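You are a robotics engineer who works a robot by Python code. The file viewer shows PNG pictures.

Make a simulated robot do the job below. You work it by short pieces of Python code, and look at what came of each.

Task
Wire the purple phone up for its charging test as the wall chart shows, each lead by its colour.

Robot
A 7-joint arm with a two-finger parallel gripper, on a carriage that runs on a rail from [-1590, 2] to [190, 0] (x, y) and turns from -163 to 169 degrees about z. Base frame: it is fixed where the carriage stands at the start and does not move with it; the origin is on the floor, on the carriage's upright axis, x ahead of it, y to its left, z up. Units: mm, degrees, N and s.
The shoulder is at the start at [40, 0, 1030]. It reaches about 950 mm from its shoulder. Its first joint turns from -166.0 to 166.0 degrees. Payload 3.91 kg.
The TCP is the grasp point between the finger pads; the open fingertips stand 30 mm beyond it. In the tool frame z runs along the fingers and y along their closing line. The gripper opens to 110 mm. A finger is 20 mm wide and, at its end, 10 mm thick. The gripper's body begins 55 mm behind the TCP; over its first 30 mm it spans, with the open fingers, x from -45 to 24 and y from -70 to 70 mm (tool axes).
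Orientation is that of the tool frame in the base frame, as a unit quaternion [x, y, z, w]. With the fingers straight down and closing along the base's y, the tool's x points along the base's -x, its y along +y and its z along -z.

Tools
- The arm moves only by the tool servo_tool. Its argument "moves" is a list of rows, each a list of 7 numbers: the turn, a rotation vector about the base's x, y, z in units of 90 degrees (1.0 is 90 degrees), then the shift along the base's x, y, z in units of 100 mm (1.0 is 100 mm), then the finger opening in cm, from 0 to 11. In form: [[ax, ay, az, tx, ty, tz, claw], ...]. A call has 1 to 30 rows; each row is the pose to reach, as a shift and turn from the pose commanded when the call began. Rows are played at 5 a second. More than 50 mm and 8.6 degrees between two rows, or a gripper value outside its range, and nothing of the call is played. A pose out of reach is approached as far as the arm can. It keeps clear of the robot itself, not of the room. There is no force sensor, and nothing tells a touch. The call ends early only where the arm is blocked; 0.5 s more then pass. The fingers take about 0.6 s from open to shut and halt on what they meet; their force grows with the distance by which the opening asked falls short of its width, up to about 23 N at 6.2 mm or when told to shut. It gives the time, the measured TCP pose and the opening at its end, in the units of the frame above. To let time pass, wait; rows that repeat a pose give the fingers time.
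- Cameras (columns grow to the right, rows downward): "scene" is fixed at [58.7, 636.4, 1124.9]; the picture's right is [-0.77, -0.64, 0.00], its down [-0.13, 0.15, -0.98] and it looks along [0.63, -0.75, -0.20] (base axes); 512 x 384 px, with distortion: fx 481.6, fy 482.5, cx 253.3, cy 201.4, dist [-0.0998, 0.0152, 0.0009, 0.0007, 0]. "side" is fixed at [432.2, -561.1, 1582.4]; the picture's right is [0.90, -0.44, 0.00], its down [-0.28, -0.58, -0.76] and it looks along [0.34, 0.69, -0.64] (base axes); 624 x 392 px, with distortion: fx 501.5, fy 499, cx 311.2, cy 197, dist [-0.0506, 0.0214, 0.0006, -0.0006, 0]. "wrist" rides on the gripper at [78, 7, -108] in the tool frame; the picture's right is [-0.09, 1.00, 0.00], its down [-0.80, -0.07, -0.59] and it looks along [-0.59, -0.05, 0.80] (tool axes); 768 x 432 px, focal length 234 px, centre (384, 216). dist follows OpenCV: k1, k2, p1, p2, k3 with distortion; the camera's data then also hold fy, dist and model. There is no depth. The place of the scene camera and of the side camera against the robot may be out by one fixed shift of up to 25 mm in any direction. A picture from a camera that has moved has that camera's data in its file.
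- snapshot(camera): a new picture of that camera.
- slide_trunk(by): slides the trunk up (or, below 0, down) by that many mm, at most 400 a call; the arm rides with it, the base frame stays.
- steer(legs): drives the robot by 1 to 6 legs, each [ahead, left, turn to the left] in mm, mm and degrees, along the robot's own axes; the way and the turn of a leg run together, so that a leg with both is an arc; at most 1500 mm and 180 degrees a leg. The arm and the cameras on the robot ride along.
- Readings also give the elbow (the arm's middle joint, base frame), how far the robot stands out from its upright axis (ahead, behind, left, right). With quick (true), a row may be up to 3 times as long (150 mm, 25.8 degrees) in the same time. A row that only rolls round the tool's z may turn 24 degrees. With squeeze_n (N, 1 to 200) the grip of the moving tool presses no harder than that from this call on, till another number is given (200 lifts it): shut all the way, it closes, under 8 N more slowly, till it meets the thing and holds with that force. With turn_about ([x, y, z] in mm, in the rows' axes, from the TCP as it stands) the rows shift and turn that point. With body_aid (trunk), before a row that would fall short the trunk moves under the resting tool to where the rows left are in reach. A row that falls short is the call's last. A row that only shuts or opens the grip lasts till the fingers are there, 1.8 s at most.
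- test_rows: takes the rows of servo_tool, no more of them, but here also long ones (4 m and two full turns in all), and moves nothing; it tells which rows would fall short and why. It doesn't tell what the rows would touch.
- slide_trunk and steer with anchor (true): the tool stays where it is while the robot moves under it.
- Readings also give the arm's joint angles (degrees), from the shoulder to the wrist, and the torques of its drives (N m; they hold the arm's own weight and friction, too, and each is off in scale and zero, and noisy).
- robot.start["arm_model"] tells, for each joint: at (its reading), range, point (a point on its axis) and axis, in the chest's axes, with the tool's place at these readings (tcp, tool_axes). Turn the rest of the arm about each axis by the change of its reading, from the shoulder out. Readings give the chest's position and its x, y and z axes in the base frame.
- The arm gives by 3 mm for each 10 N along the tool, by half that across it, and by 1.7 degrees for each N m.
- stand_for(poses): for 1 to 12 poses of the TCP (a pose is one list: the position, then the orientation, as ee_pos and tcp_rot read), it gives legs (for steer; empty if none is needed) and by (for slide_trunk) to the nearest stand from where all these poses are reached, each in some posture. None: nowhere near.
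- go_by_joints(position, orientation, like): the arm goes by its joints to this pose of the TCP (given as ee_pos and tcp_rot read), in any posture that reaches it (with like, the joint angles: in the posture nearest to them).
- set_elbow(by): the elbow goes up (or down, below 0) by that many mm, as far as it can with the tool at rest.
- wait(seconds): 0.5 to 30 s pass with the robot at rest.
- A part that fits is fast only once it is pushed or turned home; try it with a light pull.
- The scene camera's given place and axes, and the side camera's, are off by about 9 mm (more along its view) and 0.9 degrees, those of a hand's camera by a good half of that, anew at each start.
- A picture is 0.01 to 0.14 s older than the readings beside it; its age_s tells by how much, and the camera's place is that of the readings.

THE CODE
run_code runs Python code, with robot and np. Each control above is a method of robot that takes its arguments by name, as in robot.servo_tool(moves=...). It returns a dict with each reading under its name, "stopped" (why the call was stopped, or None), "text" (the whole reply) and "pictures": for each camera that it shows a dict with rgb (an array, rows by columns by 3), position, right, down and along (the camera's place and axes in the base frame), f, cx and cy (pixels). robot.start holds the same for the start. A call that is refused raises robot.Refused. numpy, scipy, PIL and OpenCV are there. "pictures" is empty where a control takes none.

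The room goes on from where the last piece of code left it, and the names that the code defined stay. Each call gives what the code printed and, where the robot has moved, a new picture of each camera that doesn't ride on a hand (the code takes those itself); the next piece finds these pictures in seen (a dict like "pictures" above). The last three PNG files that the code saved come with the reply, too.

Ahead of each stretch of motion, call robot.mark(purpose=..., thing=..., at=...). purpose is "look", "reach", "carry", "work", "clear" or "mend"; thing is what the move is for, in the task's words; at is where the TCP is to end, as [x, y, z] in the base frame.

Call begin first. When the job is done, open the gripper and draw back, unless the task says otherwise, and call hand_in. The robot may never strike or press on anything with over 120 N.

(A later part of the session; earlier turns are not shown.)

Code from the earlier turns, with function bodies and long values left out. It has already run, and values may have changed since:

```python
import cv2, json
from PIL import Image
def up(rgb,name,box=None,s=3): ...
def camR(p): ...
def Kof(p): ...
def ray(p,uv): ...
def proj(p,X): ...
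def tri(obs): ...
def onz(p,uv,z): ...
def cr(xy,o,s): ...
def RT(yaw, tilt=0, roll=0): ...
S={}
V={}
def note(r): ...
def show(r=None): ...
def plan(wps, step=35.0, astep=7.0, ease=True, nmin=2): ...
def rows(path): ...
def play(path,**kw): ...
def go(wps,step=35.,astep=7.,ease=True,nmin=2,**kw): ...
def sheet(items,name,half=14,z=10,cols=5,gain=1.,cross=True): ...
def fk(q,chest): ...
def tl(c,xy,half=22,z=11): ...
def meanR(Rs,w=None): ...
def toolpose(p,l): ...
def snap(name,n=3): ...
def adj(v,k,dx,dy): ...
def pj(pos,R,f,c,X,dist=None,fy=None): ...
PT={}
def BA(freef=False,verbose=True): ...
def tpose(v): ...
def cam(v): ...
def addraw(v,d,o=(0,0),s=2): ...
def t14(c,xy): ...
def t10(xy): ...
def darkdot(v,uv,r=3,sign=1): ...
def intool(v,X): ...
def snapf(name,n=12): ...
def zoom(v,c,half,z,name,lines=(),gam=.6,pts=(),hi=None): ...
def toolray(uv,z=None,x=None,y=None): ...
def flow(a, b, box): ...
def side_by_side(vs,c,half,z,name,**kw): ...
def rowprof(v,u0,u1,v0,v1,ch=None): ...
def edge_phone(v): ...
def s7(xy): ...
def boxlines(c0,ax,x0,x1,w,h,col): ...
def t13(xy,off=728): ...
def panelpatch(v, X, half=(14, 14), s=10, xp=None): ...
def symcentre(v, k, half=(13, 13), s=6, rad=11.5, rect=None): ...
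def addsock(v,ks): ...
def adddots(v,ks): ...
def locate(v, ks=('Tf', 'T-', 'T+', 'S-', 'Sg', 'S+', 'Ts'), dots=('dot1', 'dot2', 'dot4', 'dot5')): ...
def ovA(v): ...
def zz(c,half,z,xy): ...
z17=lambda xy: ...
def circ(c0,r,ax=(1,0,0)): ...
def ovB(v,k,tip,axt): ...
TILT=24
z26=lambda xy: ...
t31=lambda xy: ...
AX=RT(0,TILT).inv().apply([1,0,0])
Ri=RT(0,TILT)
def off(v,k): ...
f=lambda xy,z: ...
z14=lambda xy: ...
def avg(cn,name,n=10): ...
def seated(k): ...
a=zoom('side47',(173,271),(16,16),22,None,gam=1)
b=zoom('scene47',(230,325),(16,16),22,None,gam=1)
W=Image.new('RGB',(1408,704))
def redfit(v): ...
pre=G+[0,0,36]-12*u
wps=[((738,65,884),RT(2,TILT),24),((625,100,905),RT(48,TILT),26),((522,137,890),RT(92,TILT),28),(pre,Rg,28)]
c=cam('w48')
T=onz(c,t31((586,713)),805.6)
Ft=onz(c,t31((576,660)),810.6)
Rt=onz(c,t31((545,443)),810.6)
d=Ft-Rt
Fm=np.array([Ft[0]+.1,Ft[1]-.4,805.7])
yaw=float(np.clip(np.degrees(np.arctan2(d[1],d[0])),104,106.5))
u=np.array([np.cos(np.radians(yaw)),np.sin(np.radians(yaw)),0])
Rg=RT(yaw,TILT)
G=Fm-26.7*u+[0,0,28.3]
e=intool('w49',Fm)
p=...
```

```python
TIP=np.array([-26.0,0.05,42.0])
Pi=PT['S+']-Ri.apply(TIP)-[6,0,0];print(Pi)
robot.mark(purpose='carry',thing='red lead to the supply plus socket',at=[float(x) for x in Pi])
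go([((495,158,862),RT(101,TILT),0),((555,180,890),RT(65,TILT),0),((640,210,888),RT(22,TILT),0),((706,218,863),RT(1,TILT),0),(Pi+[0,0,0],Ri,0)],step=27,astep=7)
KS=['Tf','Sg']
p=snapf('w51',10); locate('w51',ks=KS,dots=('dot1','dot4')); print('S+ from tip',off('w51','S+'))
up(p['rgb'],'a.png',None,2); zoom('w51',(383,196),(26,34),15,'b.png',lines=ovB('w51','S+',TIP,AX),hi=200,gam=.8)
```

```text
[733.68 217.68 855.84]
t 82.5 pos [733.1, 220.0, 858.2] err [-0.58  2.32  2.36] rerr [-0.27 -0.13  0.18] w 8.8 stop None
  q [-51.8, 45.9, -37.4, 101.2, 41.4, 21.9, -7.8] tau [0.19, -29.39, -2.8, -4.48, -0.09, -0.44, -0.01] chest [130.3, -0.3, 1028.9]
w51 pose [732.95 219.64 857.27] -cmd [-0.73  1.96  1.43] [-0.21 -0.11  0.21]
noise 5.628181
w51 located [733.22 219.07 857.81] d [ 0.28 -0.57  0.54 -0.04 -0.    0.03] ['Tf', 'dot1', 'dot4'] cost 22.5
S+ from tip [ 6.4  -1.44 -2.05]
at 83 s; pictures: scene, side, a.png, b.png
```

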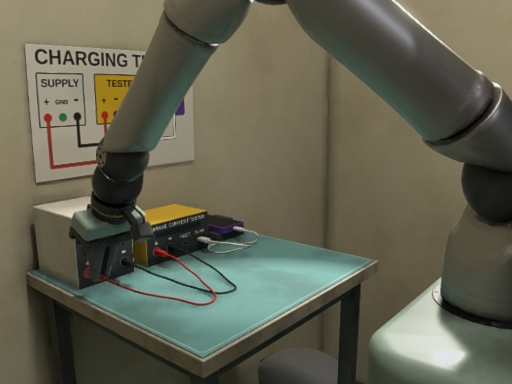

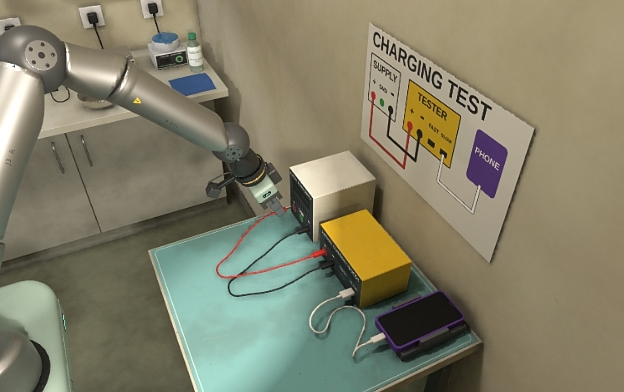

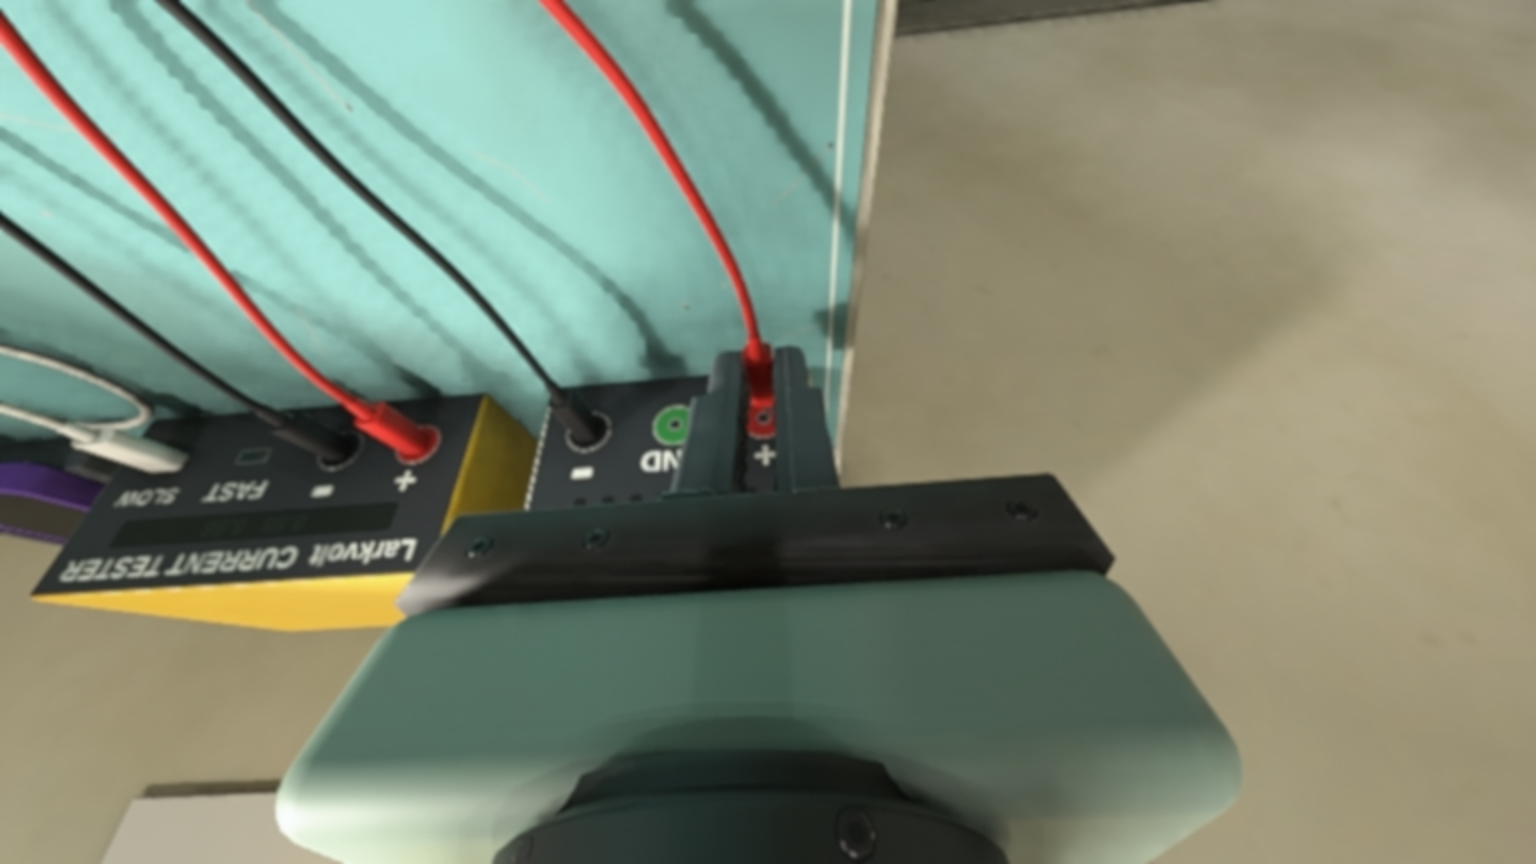

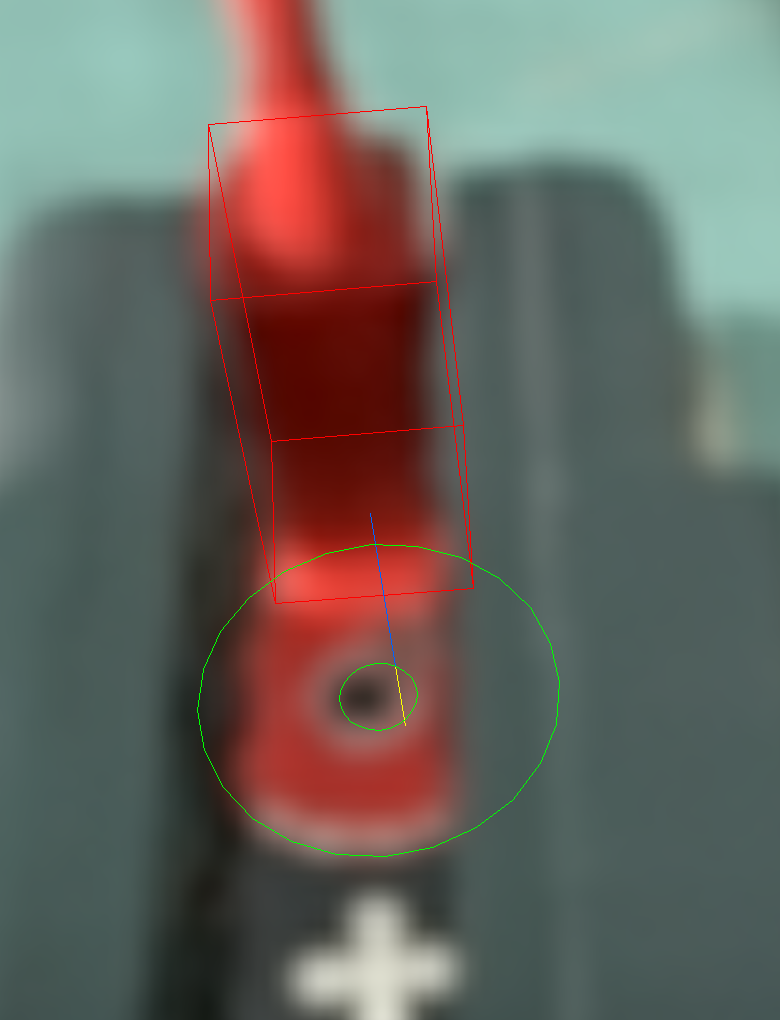

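```python
def holeoff(v,uv,k):
    # where the seen hole lies from the pin's tip, in base axes, taking the panel's x as known
    c=cam(v); o,d=ray(c,uv); H=o+d*(PT[k][0]-o[0])/d[0]; t,R=tpose(v); return H-(t+R.apply(TIP))
print(holeoff('w51',zz((383,196),(26,34),15,(362,697)),'S+'))
robot.mark(purpose='work',thing='red lead into the supply plus socket',at=[753,217.7,856])
go([(S['cp']+[4,-.5,-.6],Ri,0)],step=2,ease=False)
p=snapf('w52',10); locate('w52',ks=KS,dots=('dot2',)); print('S+ from tip',off('w52','S+'))
zoom('w52',(383,196),(26,34),15,'b.png',lines=ovB('w52','S+',TIP,AX),hi=200,gam=.8)
```

```text
[ 6.4  -2.39 -2.13]
t 83.4 pos [737.6, 216.4, 855.1] err [-0.08 -0.78 -0.14] rerr [-0.27 -0.13  0.18] w 8.8 stop None
  q [-51.2, 46.3, -37.1, 100.5, 41.4, 22.0, -8.0] tau [0.49, -29.29, -2.72, -4.7, -0.07, -0.46, 0.0] chest [130.5, -0.4, 1028.9]
w52 pose [737.4  216.82 855.63] -cmd [-0.28 -0.36  0.39] [-0.18 -0.11  0.18]
noise 3.2147942
Traceback (most recent call last):
  File "code66", line 7, in <module>
    p=snapf('w52',10); locate('w52',ks=KS,dots=('dot2',)); print('S+ from tip',off('w52','S+'))
                       ~~~~~~^^^^^^^^^^^^^^^^^^^^^^^^^^^^
  File "code30", line 17, in locate
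    o=least_squares(res,np.zeros(6),loss='soft_l1',f_scale=1.5); CAL['TP'][v]=un(o.x)
  File "code30", line 15, in res
    t,R=un(d); e=pj(t+R.apply(CAL['he'][0]),R*CAL['he'][1],CAL['f'],np.array([383.5,215.5]),X)-U
                 ~~^^^^^^^^^^^^^^^^^^^^^^^^^^^^^^^^^^^^^^^^^^^^^^^^^^^^^^^^^^^^^^^^^^^^^^^^^^^
  File "code8", line 16, in pj
    q=R.inv().apply(np.array(X,float)-pos); n=q[...,:2]/q[...,2:3]
                    ~~~~~~~~~~~~~~~~~^~~~
ValueError: operands could not be broadcast together with shapes (0,) (3,)
at 83 s; pictures: scene, side
```

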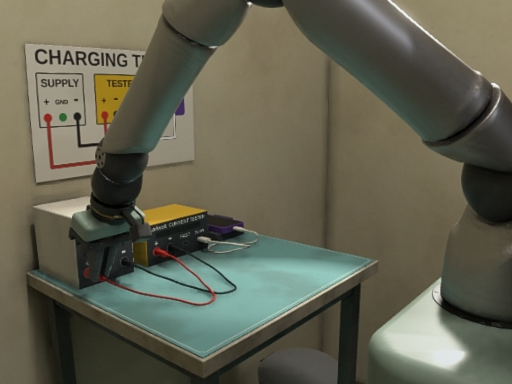

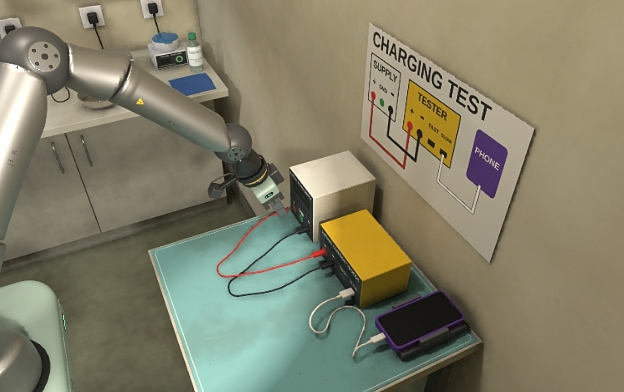

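```python
print('S+ from tip',off('w52','S+'),'label',flow('w51','w52',(376,220,388,233)))
a=zoom('w52',(383,196),(22,34),15,None,lines=ovB('w52','S+',TIP,AX),hi=200,gam=.8);b=zoom('w52',(383,196),(22,34),15,None,hi=200,gam=.8)
W=Image.new('RGB',(1320,1020));W.paste(a,(0,0));W.paste(b,(660,0));W.save('a.png')
h=np.array(zz((383,196),(26,34),15,(362,697)))+flow('w51','w52',(376,220,388,233));print(holeoff('w52',h,'S+'))
```

```text
S+ from tip [2.23 0.82 0.13] label [0.97 0.04]
[ 2.23 -1.3   0.5 ]
at 83 s; pictures: a.png
```

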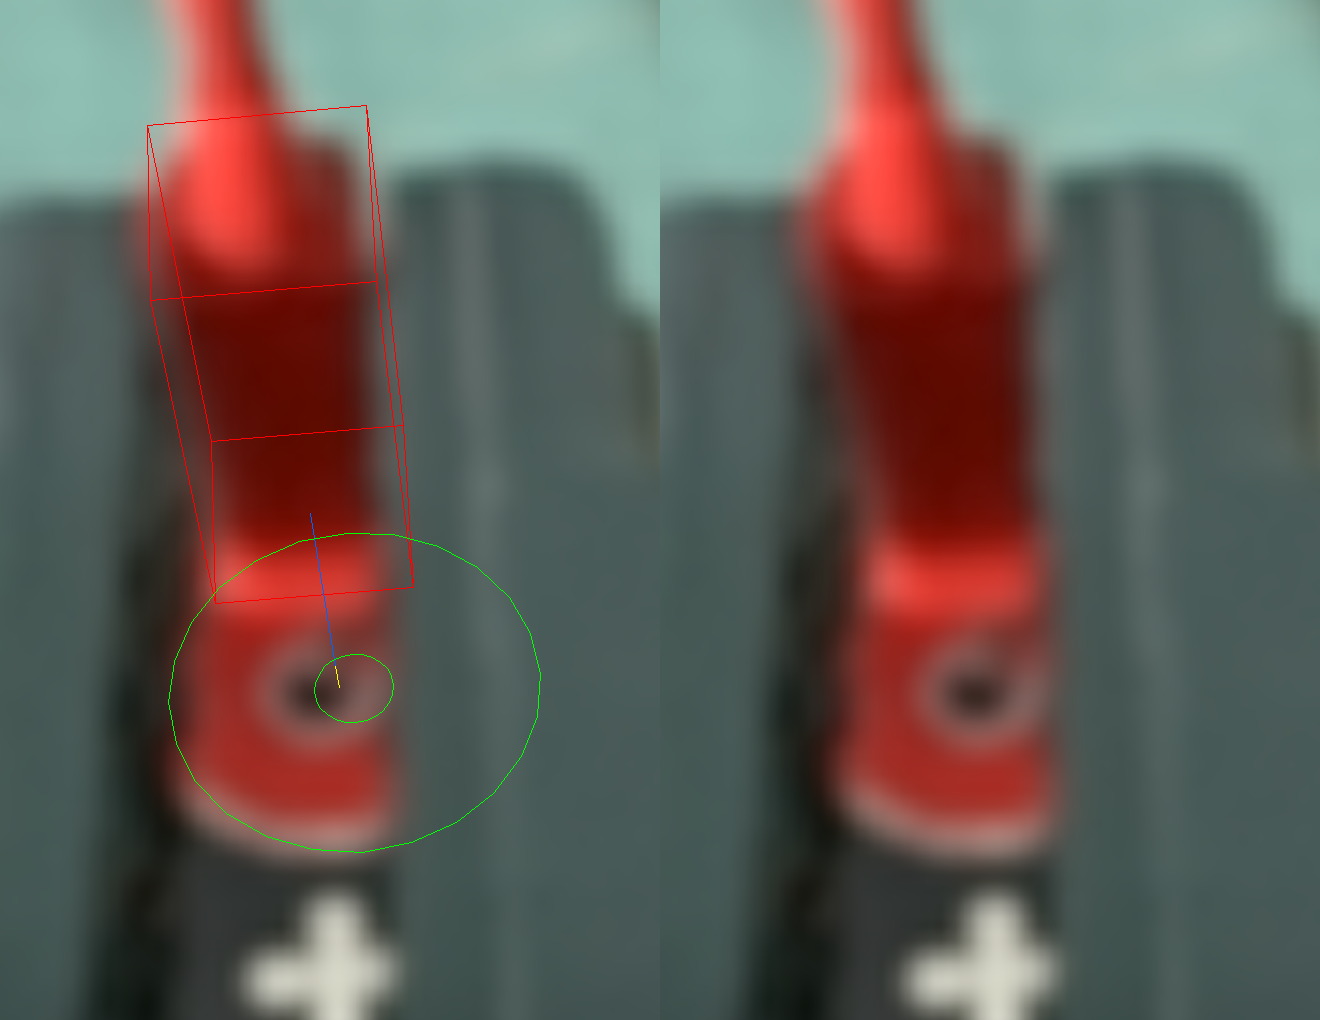

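```python
c0=S['cp'].copy()
play([(c0+[.9,-1.1,.3],Ri,0)])
p=snapf('w53',10); fl=flow('w51','w53',(376,220,388,233)); h=np.array(zz((383,196),(26,34),15,(362,697)))+fl;print(fl,holeoff('w53',h,'S+'))
a=zoom('w53',(383,196),(22,34),15,None,lines=ovB('w53','S+',TIP,AX)[:-2],hi=200,gam=.8);b=zoom('w53',(383,196),(22,34),15,None,hi=200,gam=.8)
W=Image.new('RGB',(1320,1020));W.paste(a,(0,0));W.paste(b,(660,0));W.save('a.png')
```

```text
t 83.9 pos [739.4, 216.9, 856.1] err [0.82 0.82 0.56] rerr [-0.18 -0.24  0.31] w 8.8 stop None
  q [-50.9, 46.2, -37.0, 100.4, 41.4, 22.1, -8.2] tau [0.46, -29.54, -2.7, -4.82, -0.13, -0.4, -0.03] chest [130.4, -0.4, 1028.9]
w53 pose [739.49 217.1  855.84] -cmd [0.91 1.02 0.3 ] [-0.17 -0.17  0.26]
noise 3.8724592
[ 2.89 -2.07] [ 0.11  0.49 -0.1 ]
at 84 s; pictures: scene, side, a.png
```

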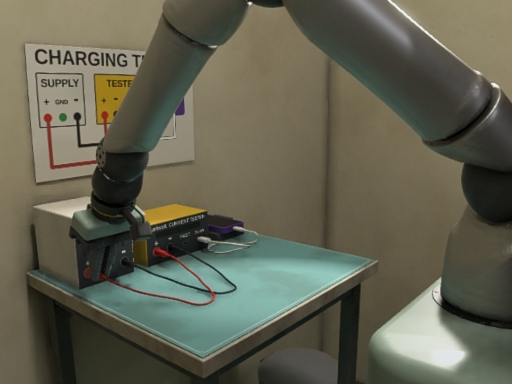

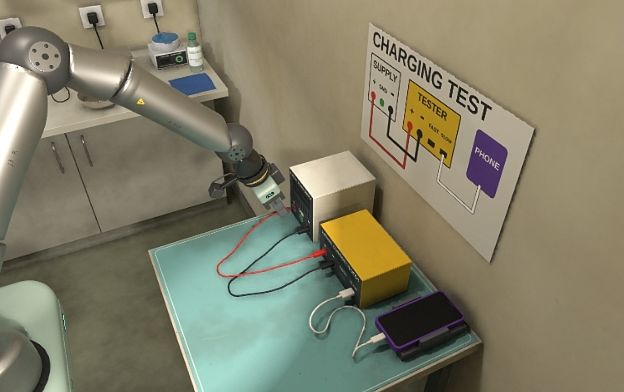

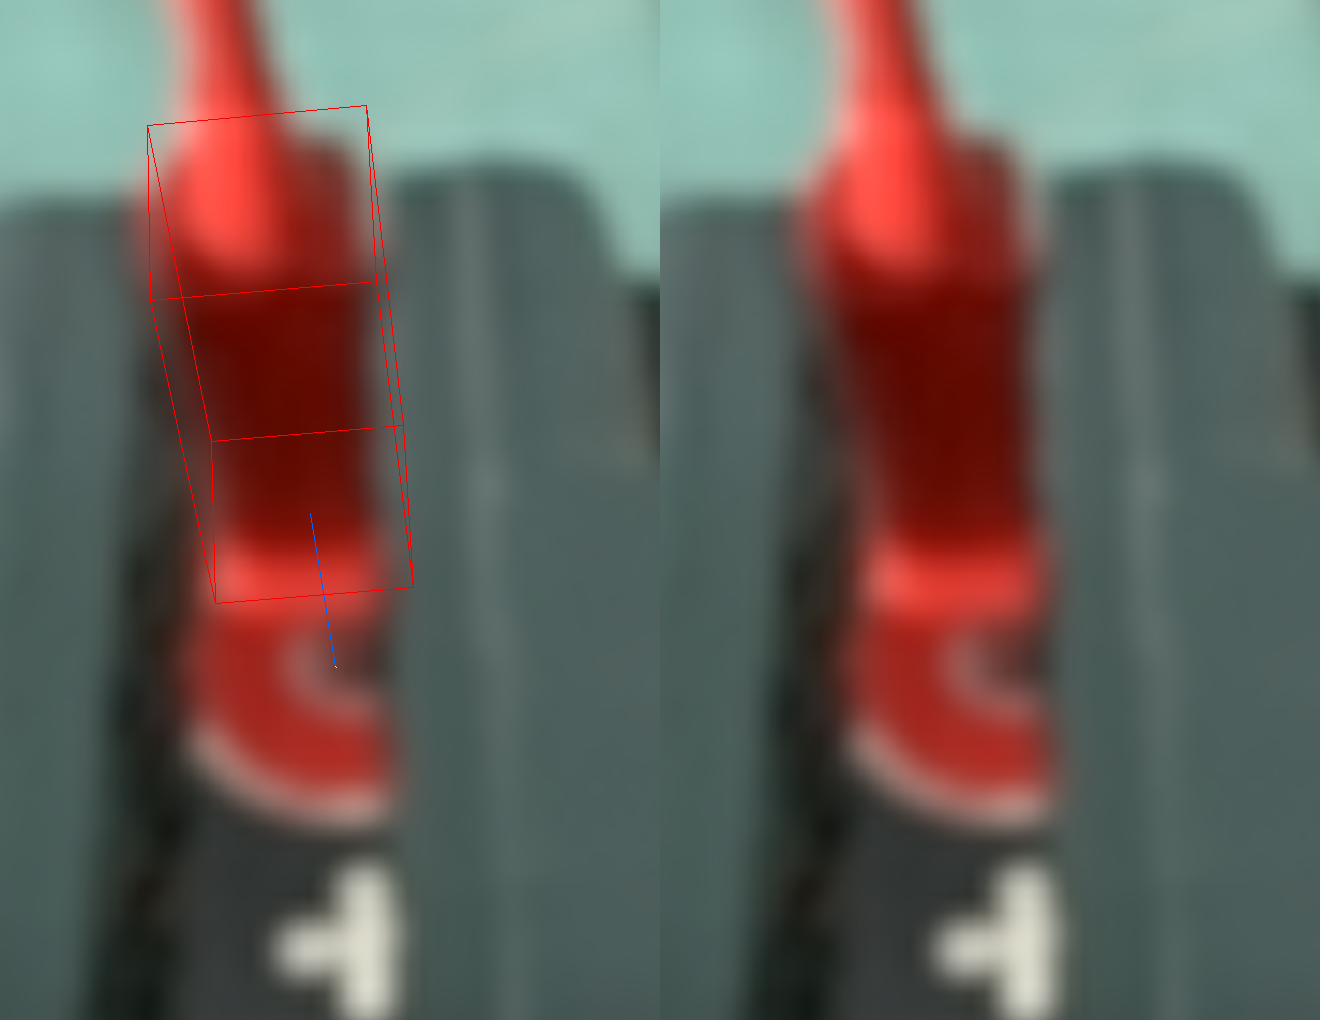

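```python
c0=S['cp'].copy()
play([(c0+[x,.5,.1],Ri,0) for x in(1.2,3.5,6.5,9.5)])
p=snapf('w54',6); print('S+ from tip',off('w54','S+'),'plug',flow('w53','w54',(370,164,386,182)),'label',flow('w53','w54',(379,219,388,231)))
side_by_side(['w53','w54'],(382,196),(20,34),14,'a.png',hi=200,gam=.8)
```

```text
t 85.0 pos [747.6, 216.1, 854.8] err [-0.48 -0.48 -0.84] rerr [-0.18  0.1   0.31] w 8.8 stop None
  q [-50.1, 47.1, -37.0, 98.6, 41.2, 23.2, -8.0] tau [1.05, -30.17, -3.85, -5.37, 0.01, -1.07, 0.02] chest [130.2, -0.4, 1028.9]
w54 pose [747.14 216.9  854.59] -cmd [-0.93  0.32 -1.05] [-0.17  0.08  0.3 ]
noise 5.4747357
S+ from tip [-7.43  0.64  1.31] plug [ 0.04 -0.06] label [-1.33 -3.77]
at 85 s; pictures: scene, side, a.png
```

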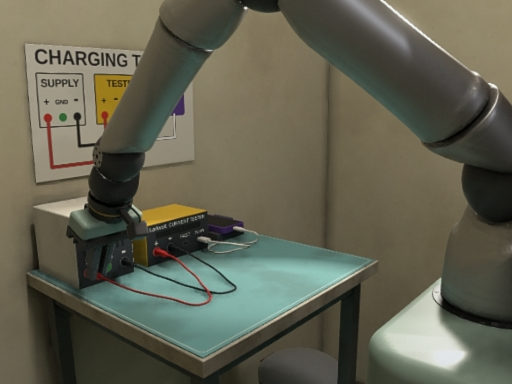

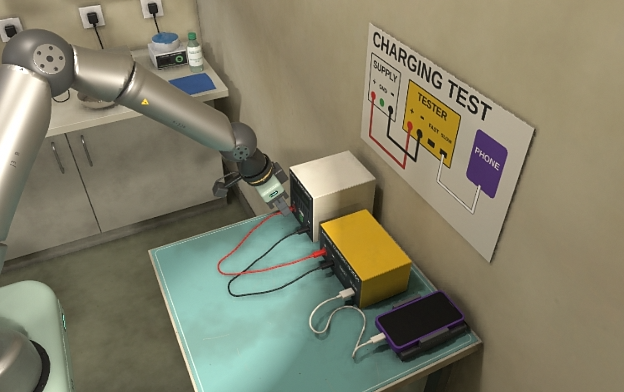

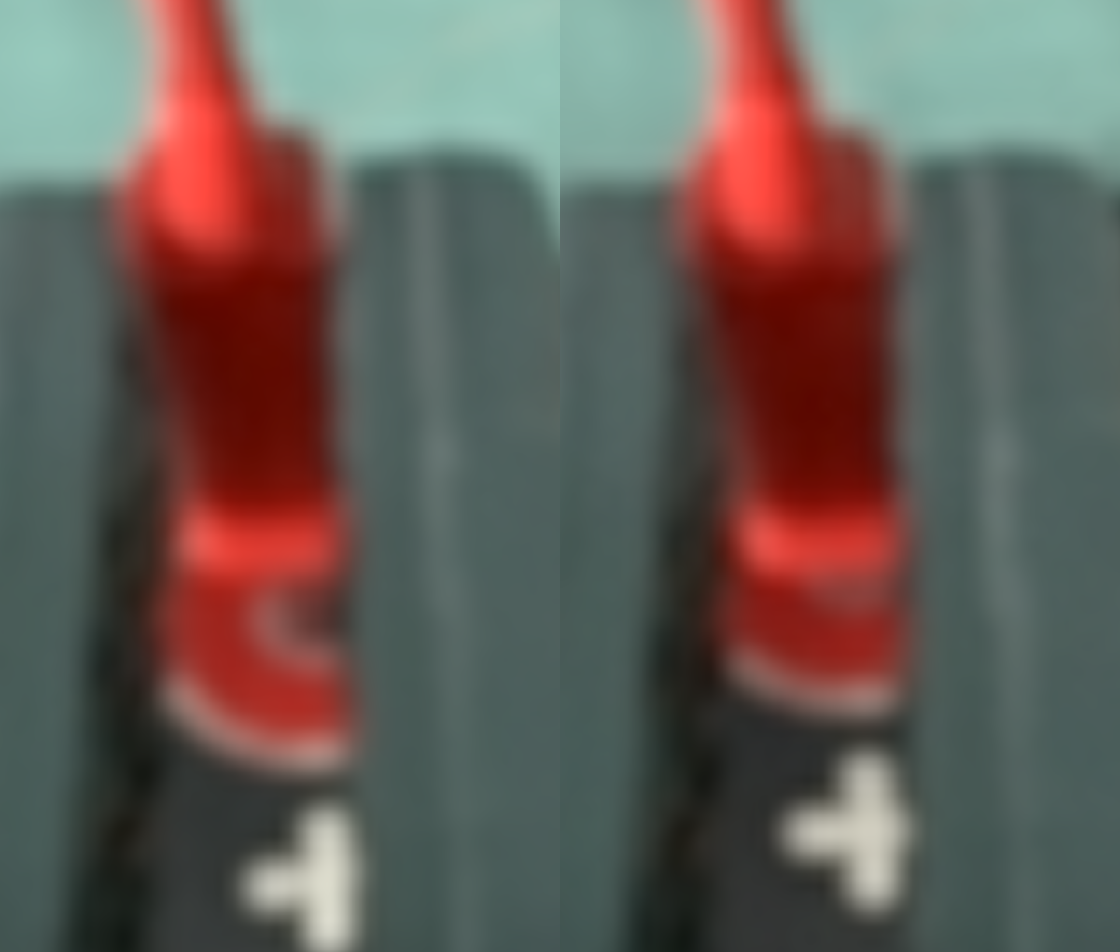

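```python
go([(np.array([760.0,S['cp'][1],S['cp'][2]+.2]),Ri,0)],step=3.2,ease=False)
p=snapf('w55',6); o=off('w55','S+'); print('S+ from tip',o,'plug',flow('w53','w55',(370,164,386,182)),'label',flow('w54','w55',(378,214,388,228)))
if o[0]<-11.5:
    robot.mark(purpose='work',thing='red lead, light pull at the supply',at=[750.5,216.6,856])
    go([(np.array([S['p'][0]-3.6,S['cp'][1],S['cp'][2]]),Ri,0)],step=4.8,ease=False)
    p=snapf('w56',8); print('S+ from tip',off('w56','S+'),'plug',flow('w55','w56',(372,172,384,182)),'label',flow('w55','w56',(375,212,388,230)))
    side_by_side(['w46','w55','w56'],(382,196),(17,34),14,'a.png',hi=200,gam=.8)
```

```text
t 86.1 pos [753.0, 216.8, 856.1] err [-7.    0.22  0.26] rerr [-0.02  0.68  0.11] w 8.8 stop None
  q [-49.3, 48.1, -37.0, 96.6, 40.9, 25.0, -7.4] tau [2.03, -30.91, -5.98, -9.28, 0.09, -3.14, 0.02] chest [127.4, 0.5, 1030.7]
w55 pose [753.14 217.24 856.32] -cmd [-6.86  0.66  0.48] [0.05 0.73 0.11]
noise 7.5494313
S+ from tip [-13.11   0.34   0.04] plug [ 0.2  -0.56] label [-0.98 -4.13]
t 86.9 pos [754.0, 218.5, 854.8] err [ 4.6   1.92 -1.04] rerr [ 0.18 -0.37  0.27] w 8.8 stop None
  q [-49.5, 47.4, -36.5, 97.9, 41.2, 22.9, -7.9] tau [-1.14, -30.31, -1.8, -3.58, -0.13, 0.66, -0.01] chest [131.0, 0.2, 1029.6]
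w56 pose [753.62 217.97 855.25] -cmd [ 4.22  1.39 -0.59] [ 0.14 -0.4   0.24]
noise 6.154299
S+ from tip [-14.13  -0.52   0.31] plug [ 0.11 -0.17] label [0.03 0.27]
at 87 s; pictures: scene, side, a.png
```

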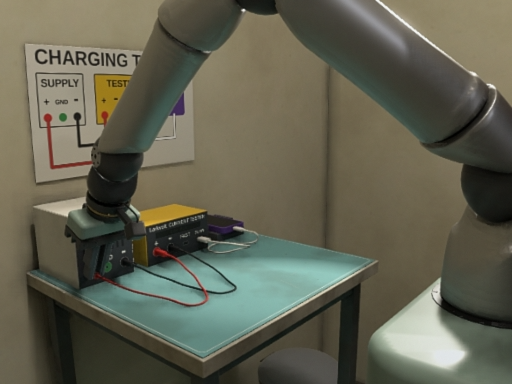

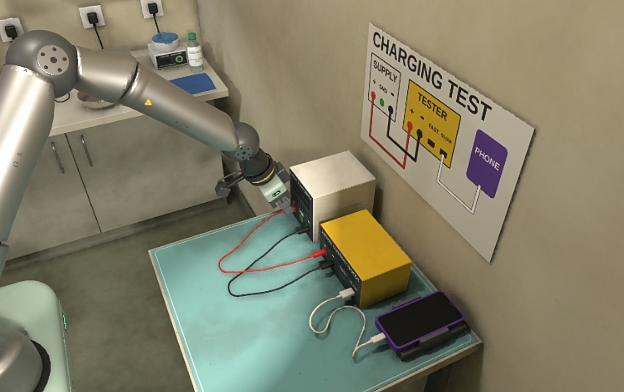

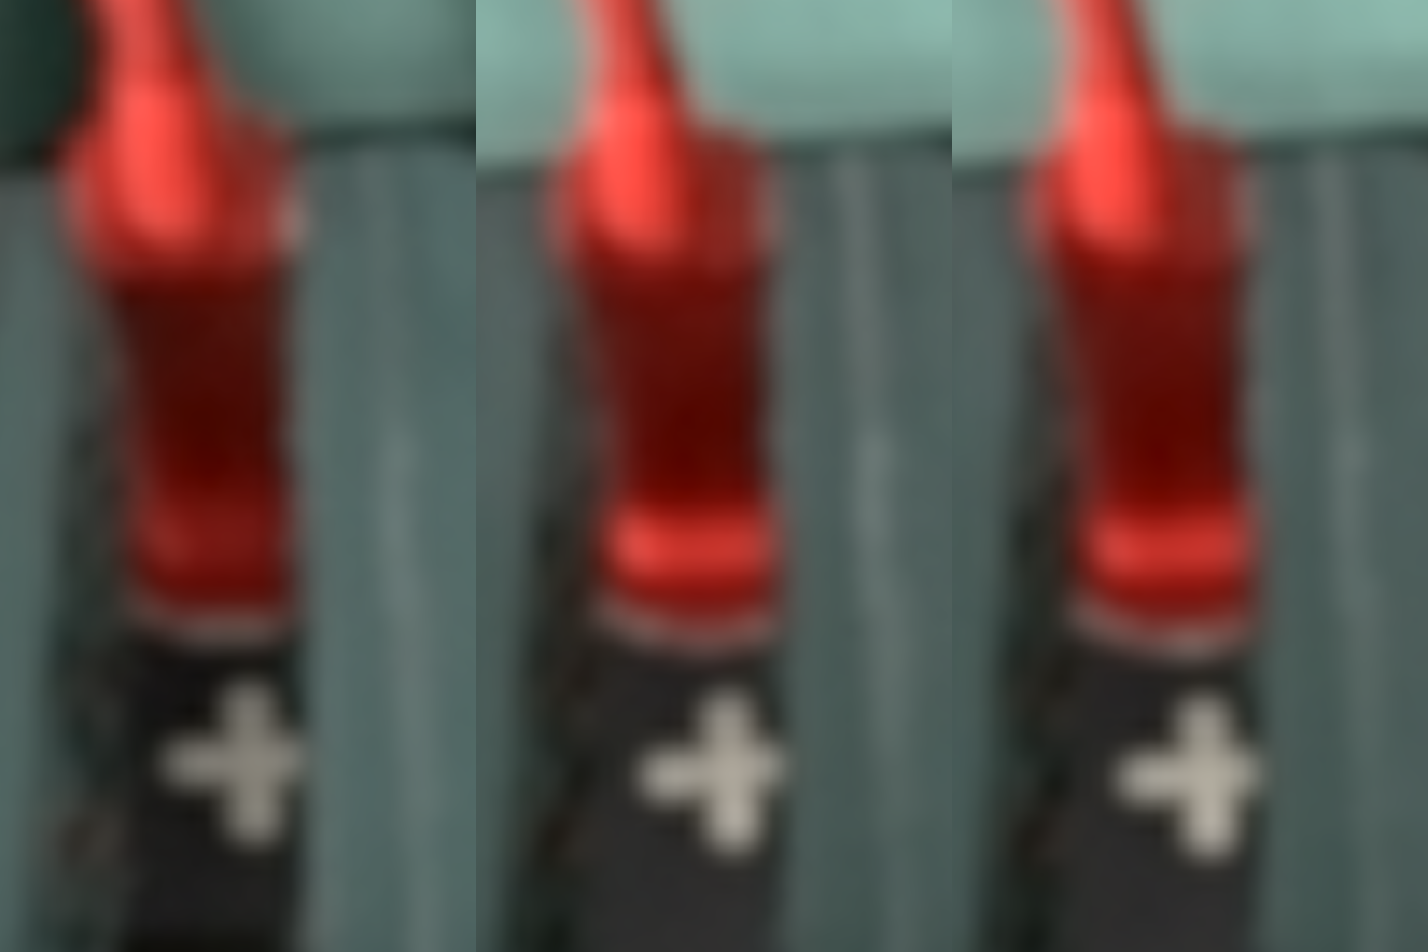

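```python
robot.mark(purpose='clear',thing='red lead, second plug',at=[620,100,1000])
play([(np.array([752.5,216.9,856.0]),Ri,26.)])
go([((738,215,886),Ri,34),((705,175,915),RT(-6,20),80)],step=28)
p=snapf('w57',10); up(p['rgb'],'a.png',None,2)
go([((620,100,1000),RT(-6,12),100)],step=34)
p=snapf('w58',6); up(p['rgb'],'b.png',None,2)
avg('side','side58');avg('scene','scene58')
up(V['side58']['rgb'],'c.png',(200,160,480,385),5)
```

```text
t 87.5 pos [752.0, 218.8, 856.5] err [-0.5  1.9  0.5] rerr [-0.25 -0.13  0.06] w 26.0 stop None
  q [-49.9, 47.7, -37.2, 97.5, 40.8, 23.7, -7.3] tau [0.26, -28.71, -2.83, -5.07, -0.22, -0.29, 0.01] chest [129.6, -1.2, 1029.5]
t 89.0 pos [705.4, 175.2, 915.4] err [0.4 0.2 0.4] rerr [-0.22 -0.29 -0.09] w 80.0 stop None
  q [-55.9, 38.4, -45.8, 106.0, 35.3, 30.5, -1.1] tau [0.14, -24.15, -3.25, -5.29, -0.28, -0.21, 0.07] chest [129.7, -1.3, 1029.5]
w57 pose [705.55 175.15 915.44] -cmd [0.55 0.15 0.44] [-0.18 -0.23 -0.03]
noise 7.0703163
t 90.8 pos [623.1, 98.8, 999.3] err [ 3.1 -1.2 -0.7] rerr [ 0.15 -0.19  0.14] w 100.0 stop None
  q [-64.4, 20.6, -59.4, 116.3, 22.0, 42.7, -0.5] tau [0.63, -14.78, -1.11, -5.69, -0.25, -0.04, -0.03] chest [129.7, -1.1, 1029.1]
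w58 pose [621.92  99.19 999.17] -cmd [ 1.92 -0.81 -0.83] [ 0.18 -0.18  0.11]
noise 3.568713
at 91 s; pictures: scene, side, a.png, b.png, c.png
```

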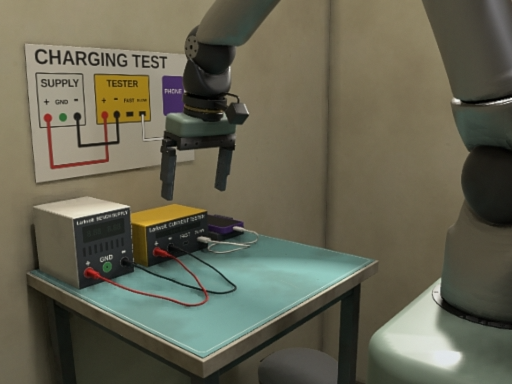

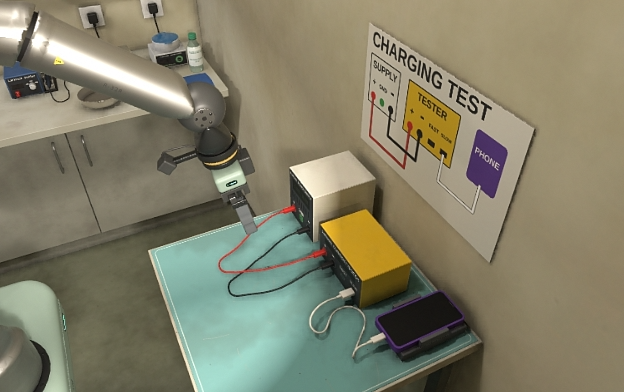

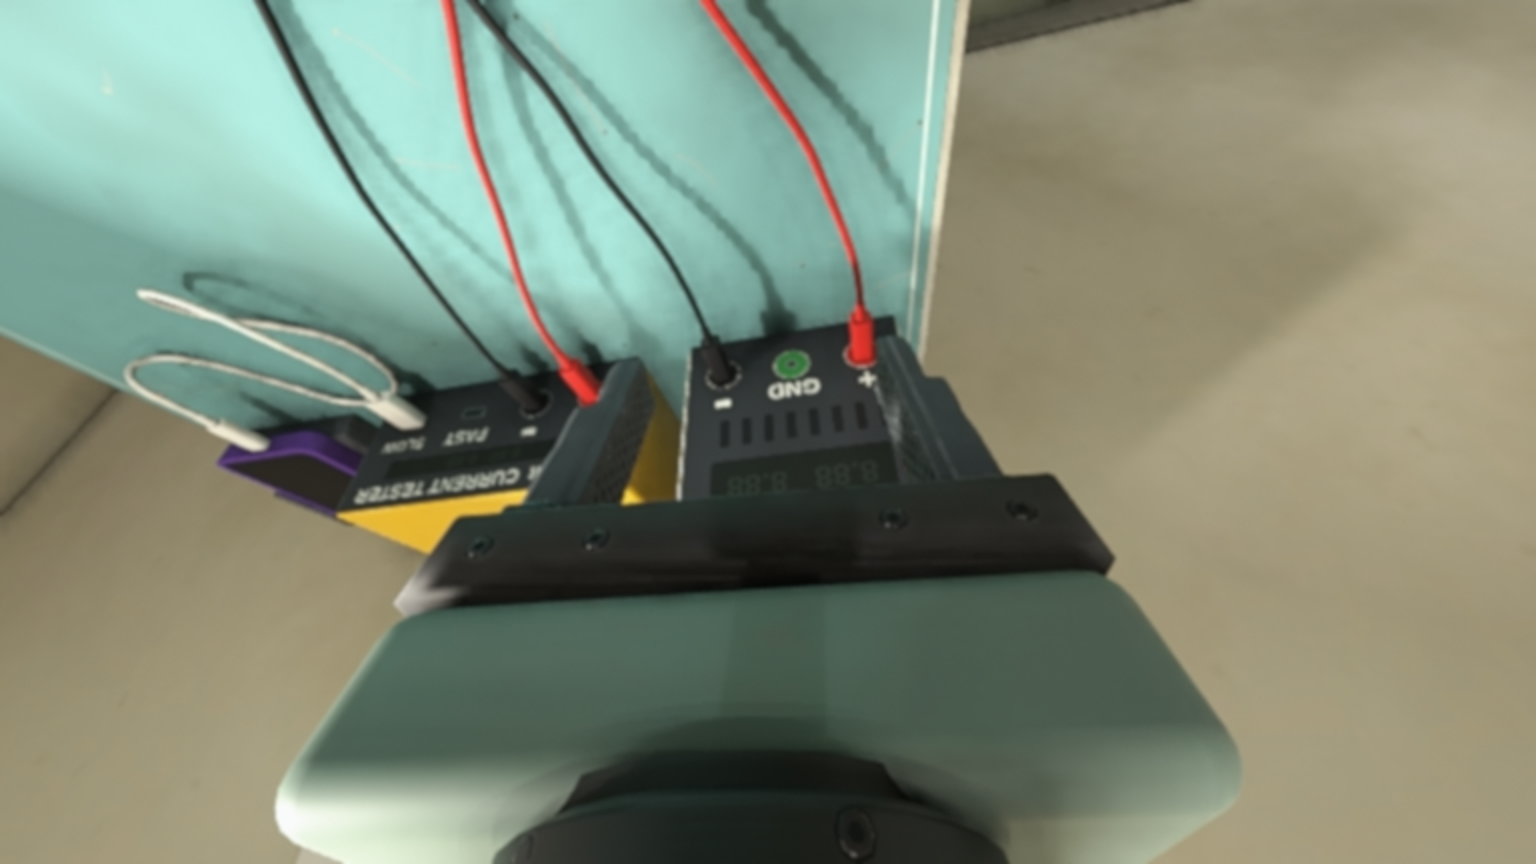

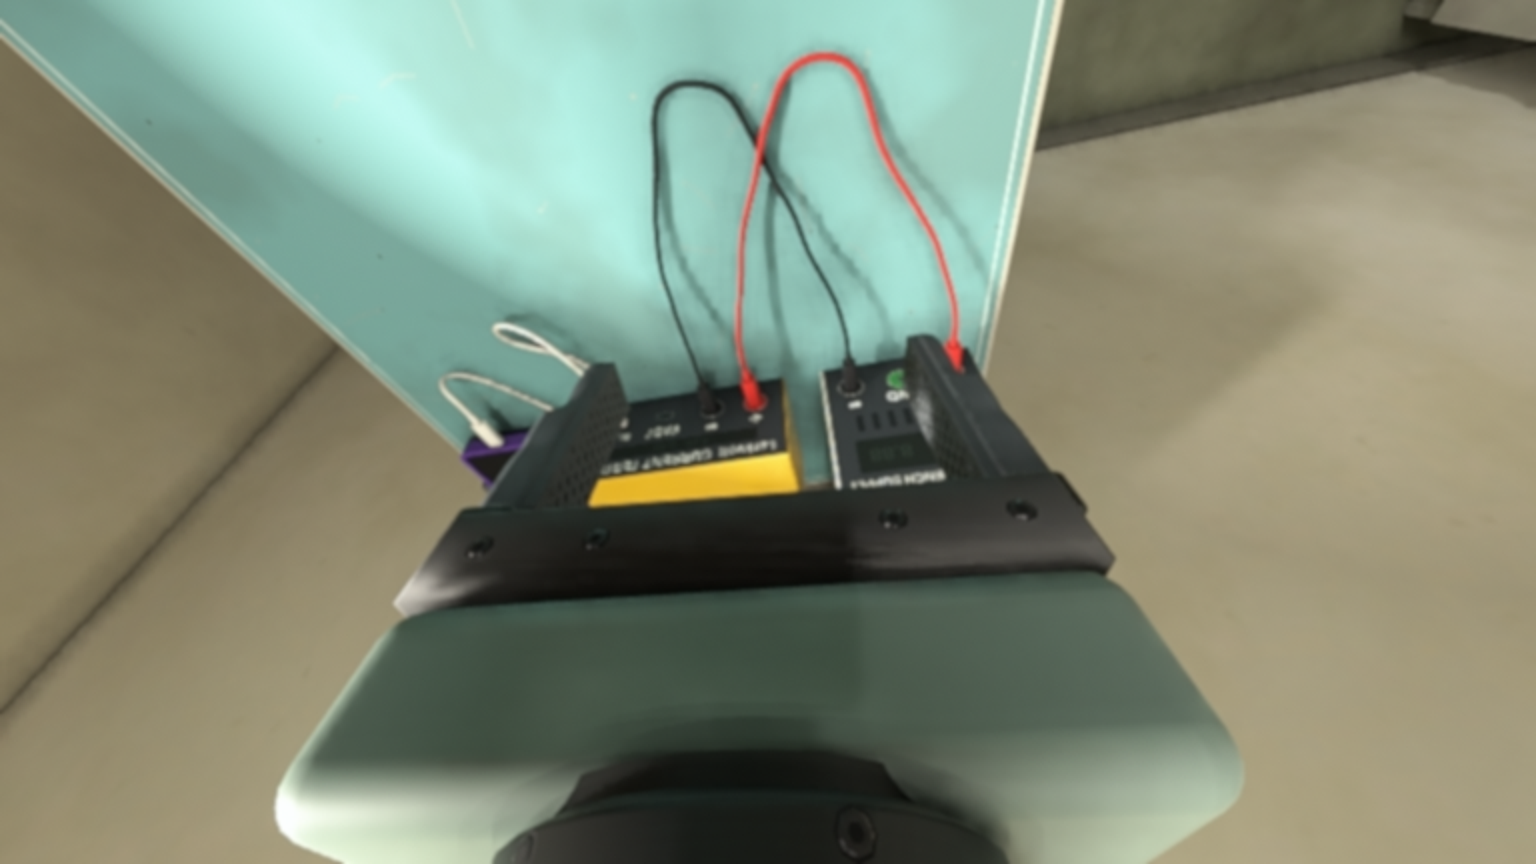

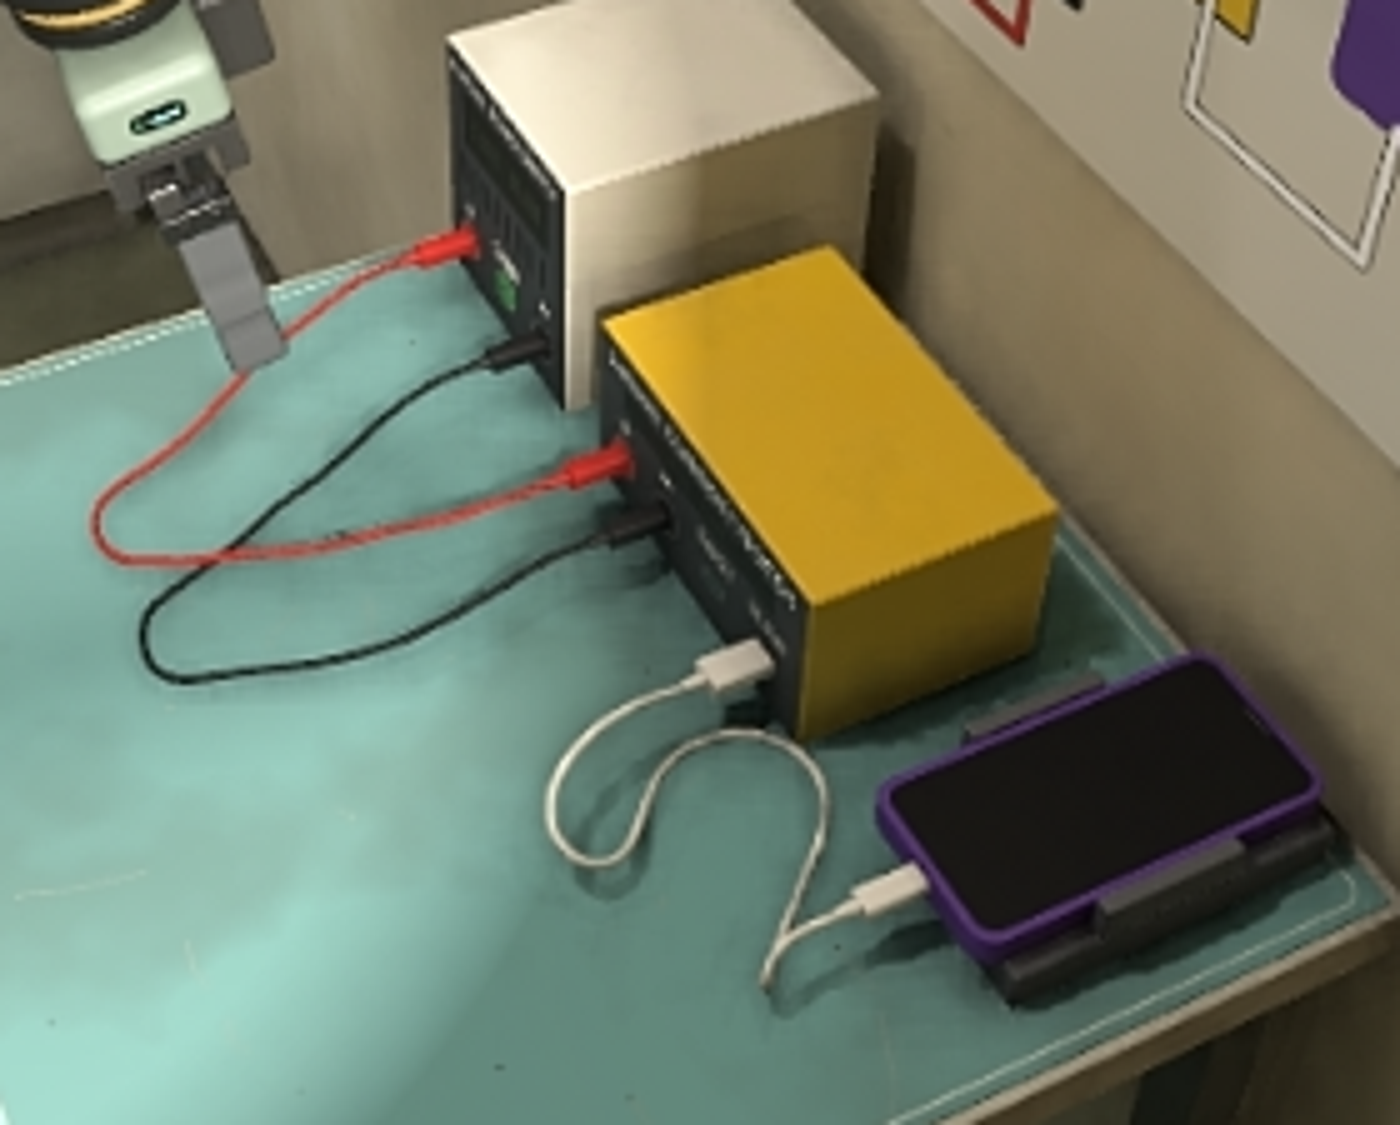

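```python
spec={'S+':(26,10,10),'S-':(26,10,10),'T+':(26,10,10),'T-':(26,10,10),'Ts':(27,16,8),'port':(27,12,6.5)}
W=Image.new('RGB',(3*512,2*384))
for n,(k,(L,w_,h_)) in enumerate(spec.items()):
    W.paste(zoom('side58',proj(cam('side58'),PT[k]-[13,0,0]),(16,12),16,None,lines=boxlines(PT[k],[1,0,0],-L,0,w_,h_,(0,0,255)),hi=190,gam=.8),(512*(n%3),384*(n//3)))
W.save('a.png')
for nm,a,box in(('usbC','side14',(368,333,386,346)),('usbA','side38',(338,288,356,301)),('blk S-','side40',(296,225,310,236)),('phone','side',(400,290,470,330)),('tester','side',(360,240,415,290)),('supply','side',(335,148,380,190))):
    print(nm,flow(a,'side58',box))
zoom('w56',(240,208),(75,28),10,'b.png',hi=170,gam=.8)
zoom('w57',(396,178),(50,26),14,'c.png',hi=200,gam=.8)
```

```text
usbC [-0.03 -0.01]
usbA [0.01 0.05]
blk S- [0.01 0.04]
phone [-0.01 -0.02]
tester [0.02 0.  ]
supply [-0.01 -0.01]
at 91 s; pictures: a.png, b.png, c.png
```

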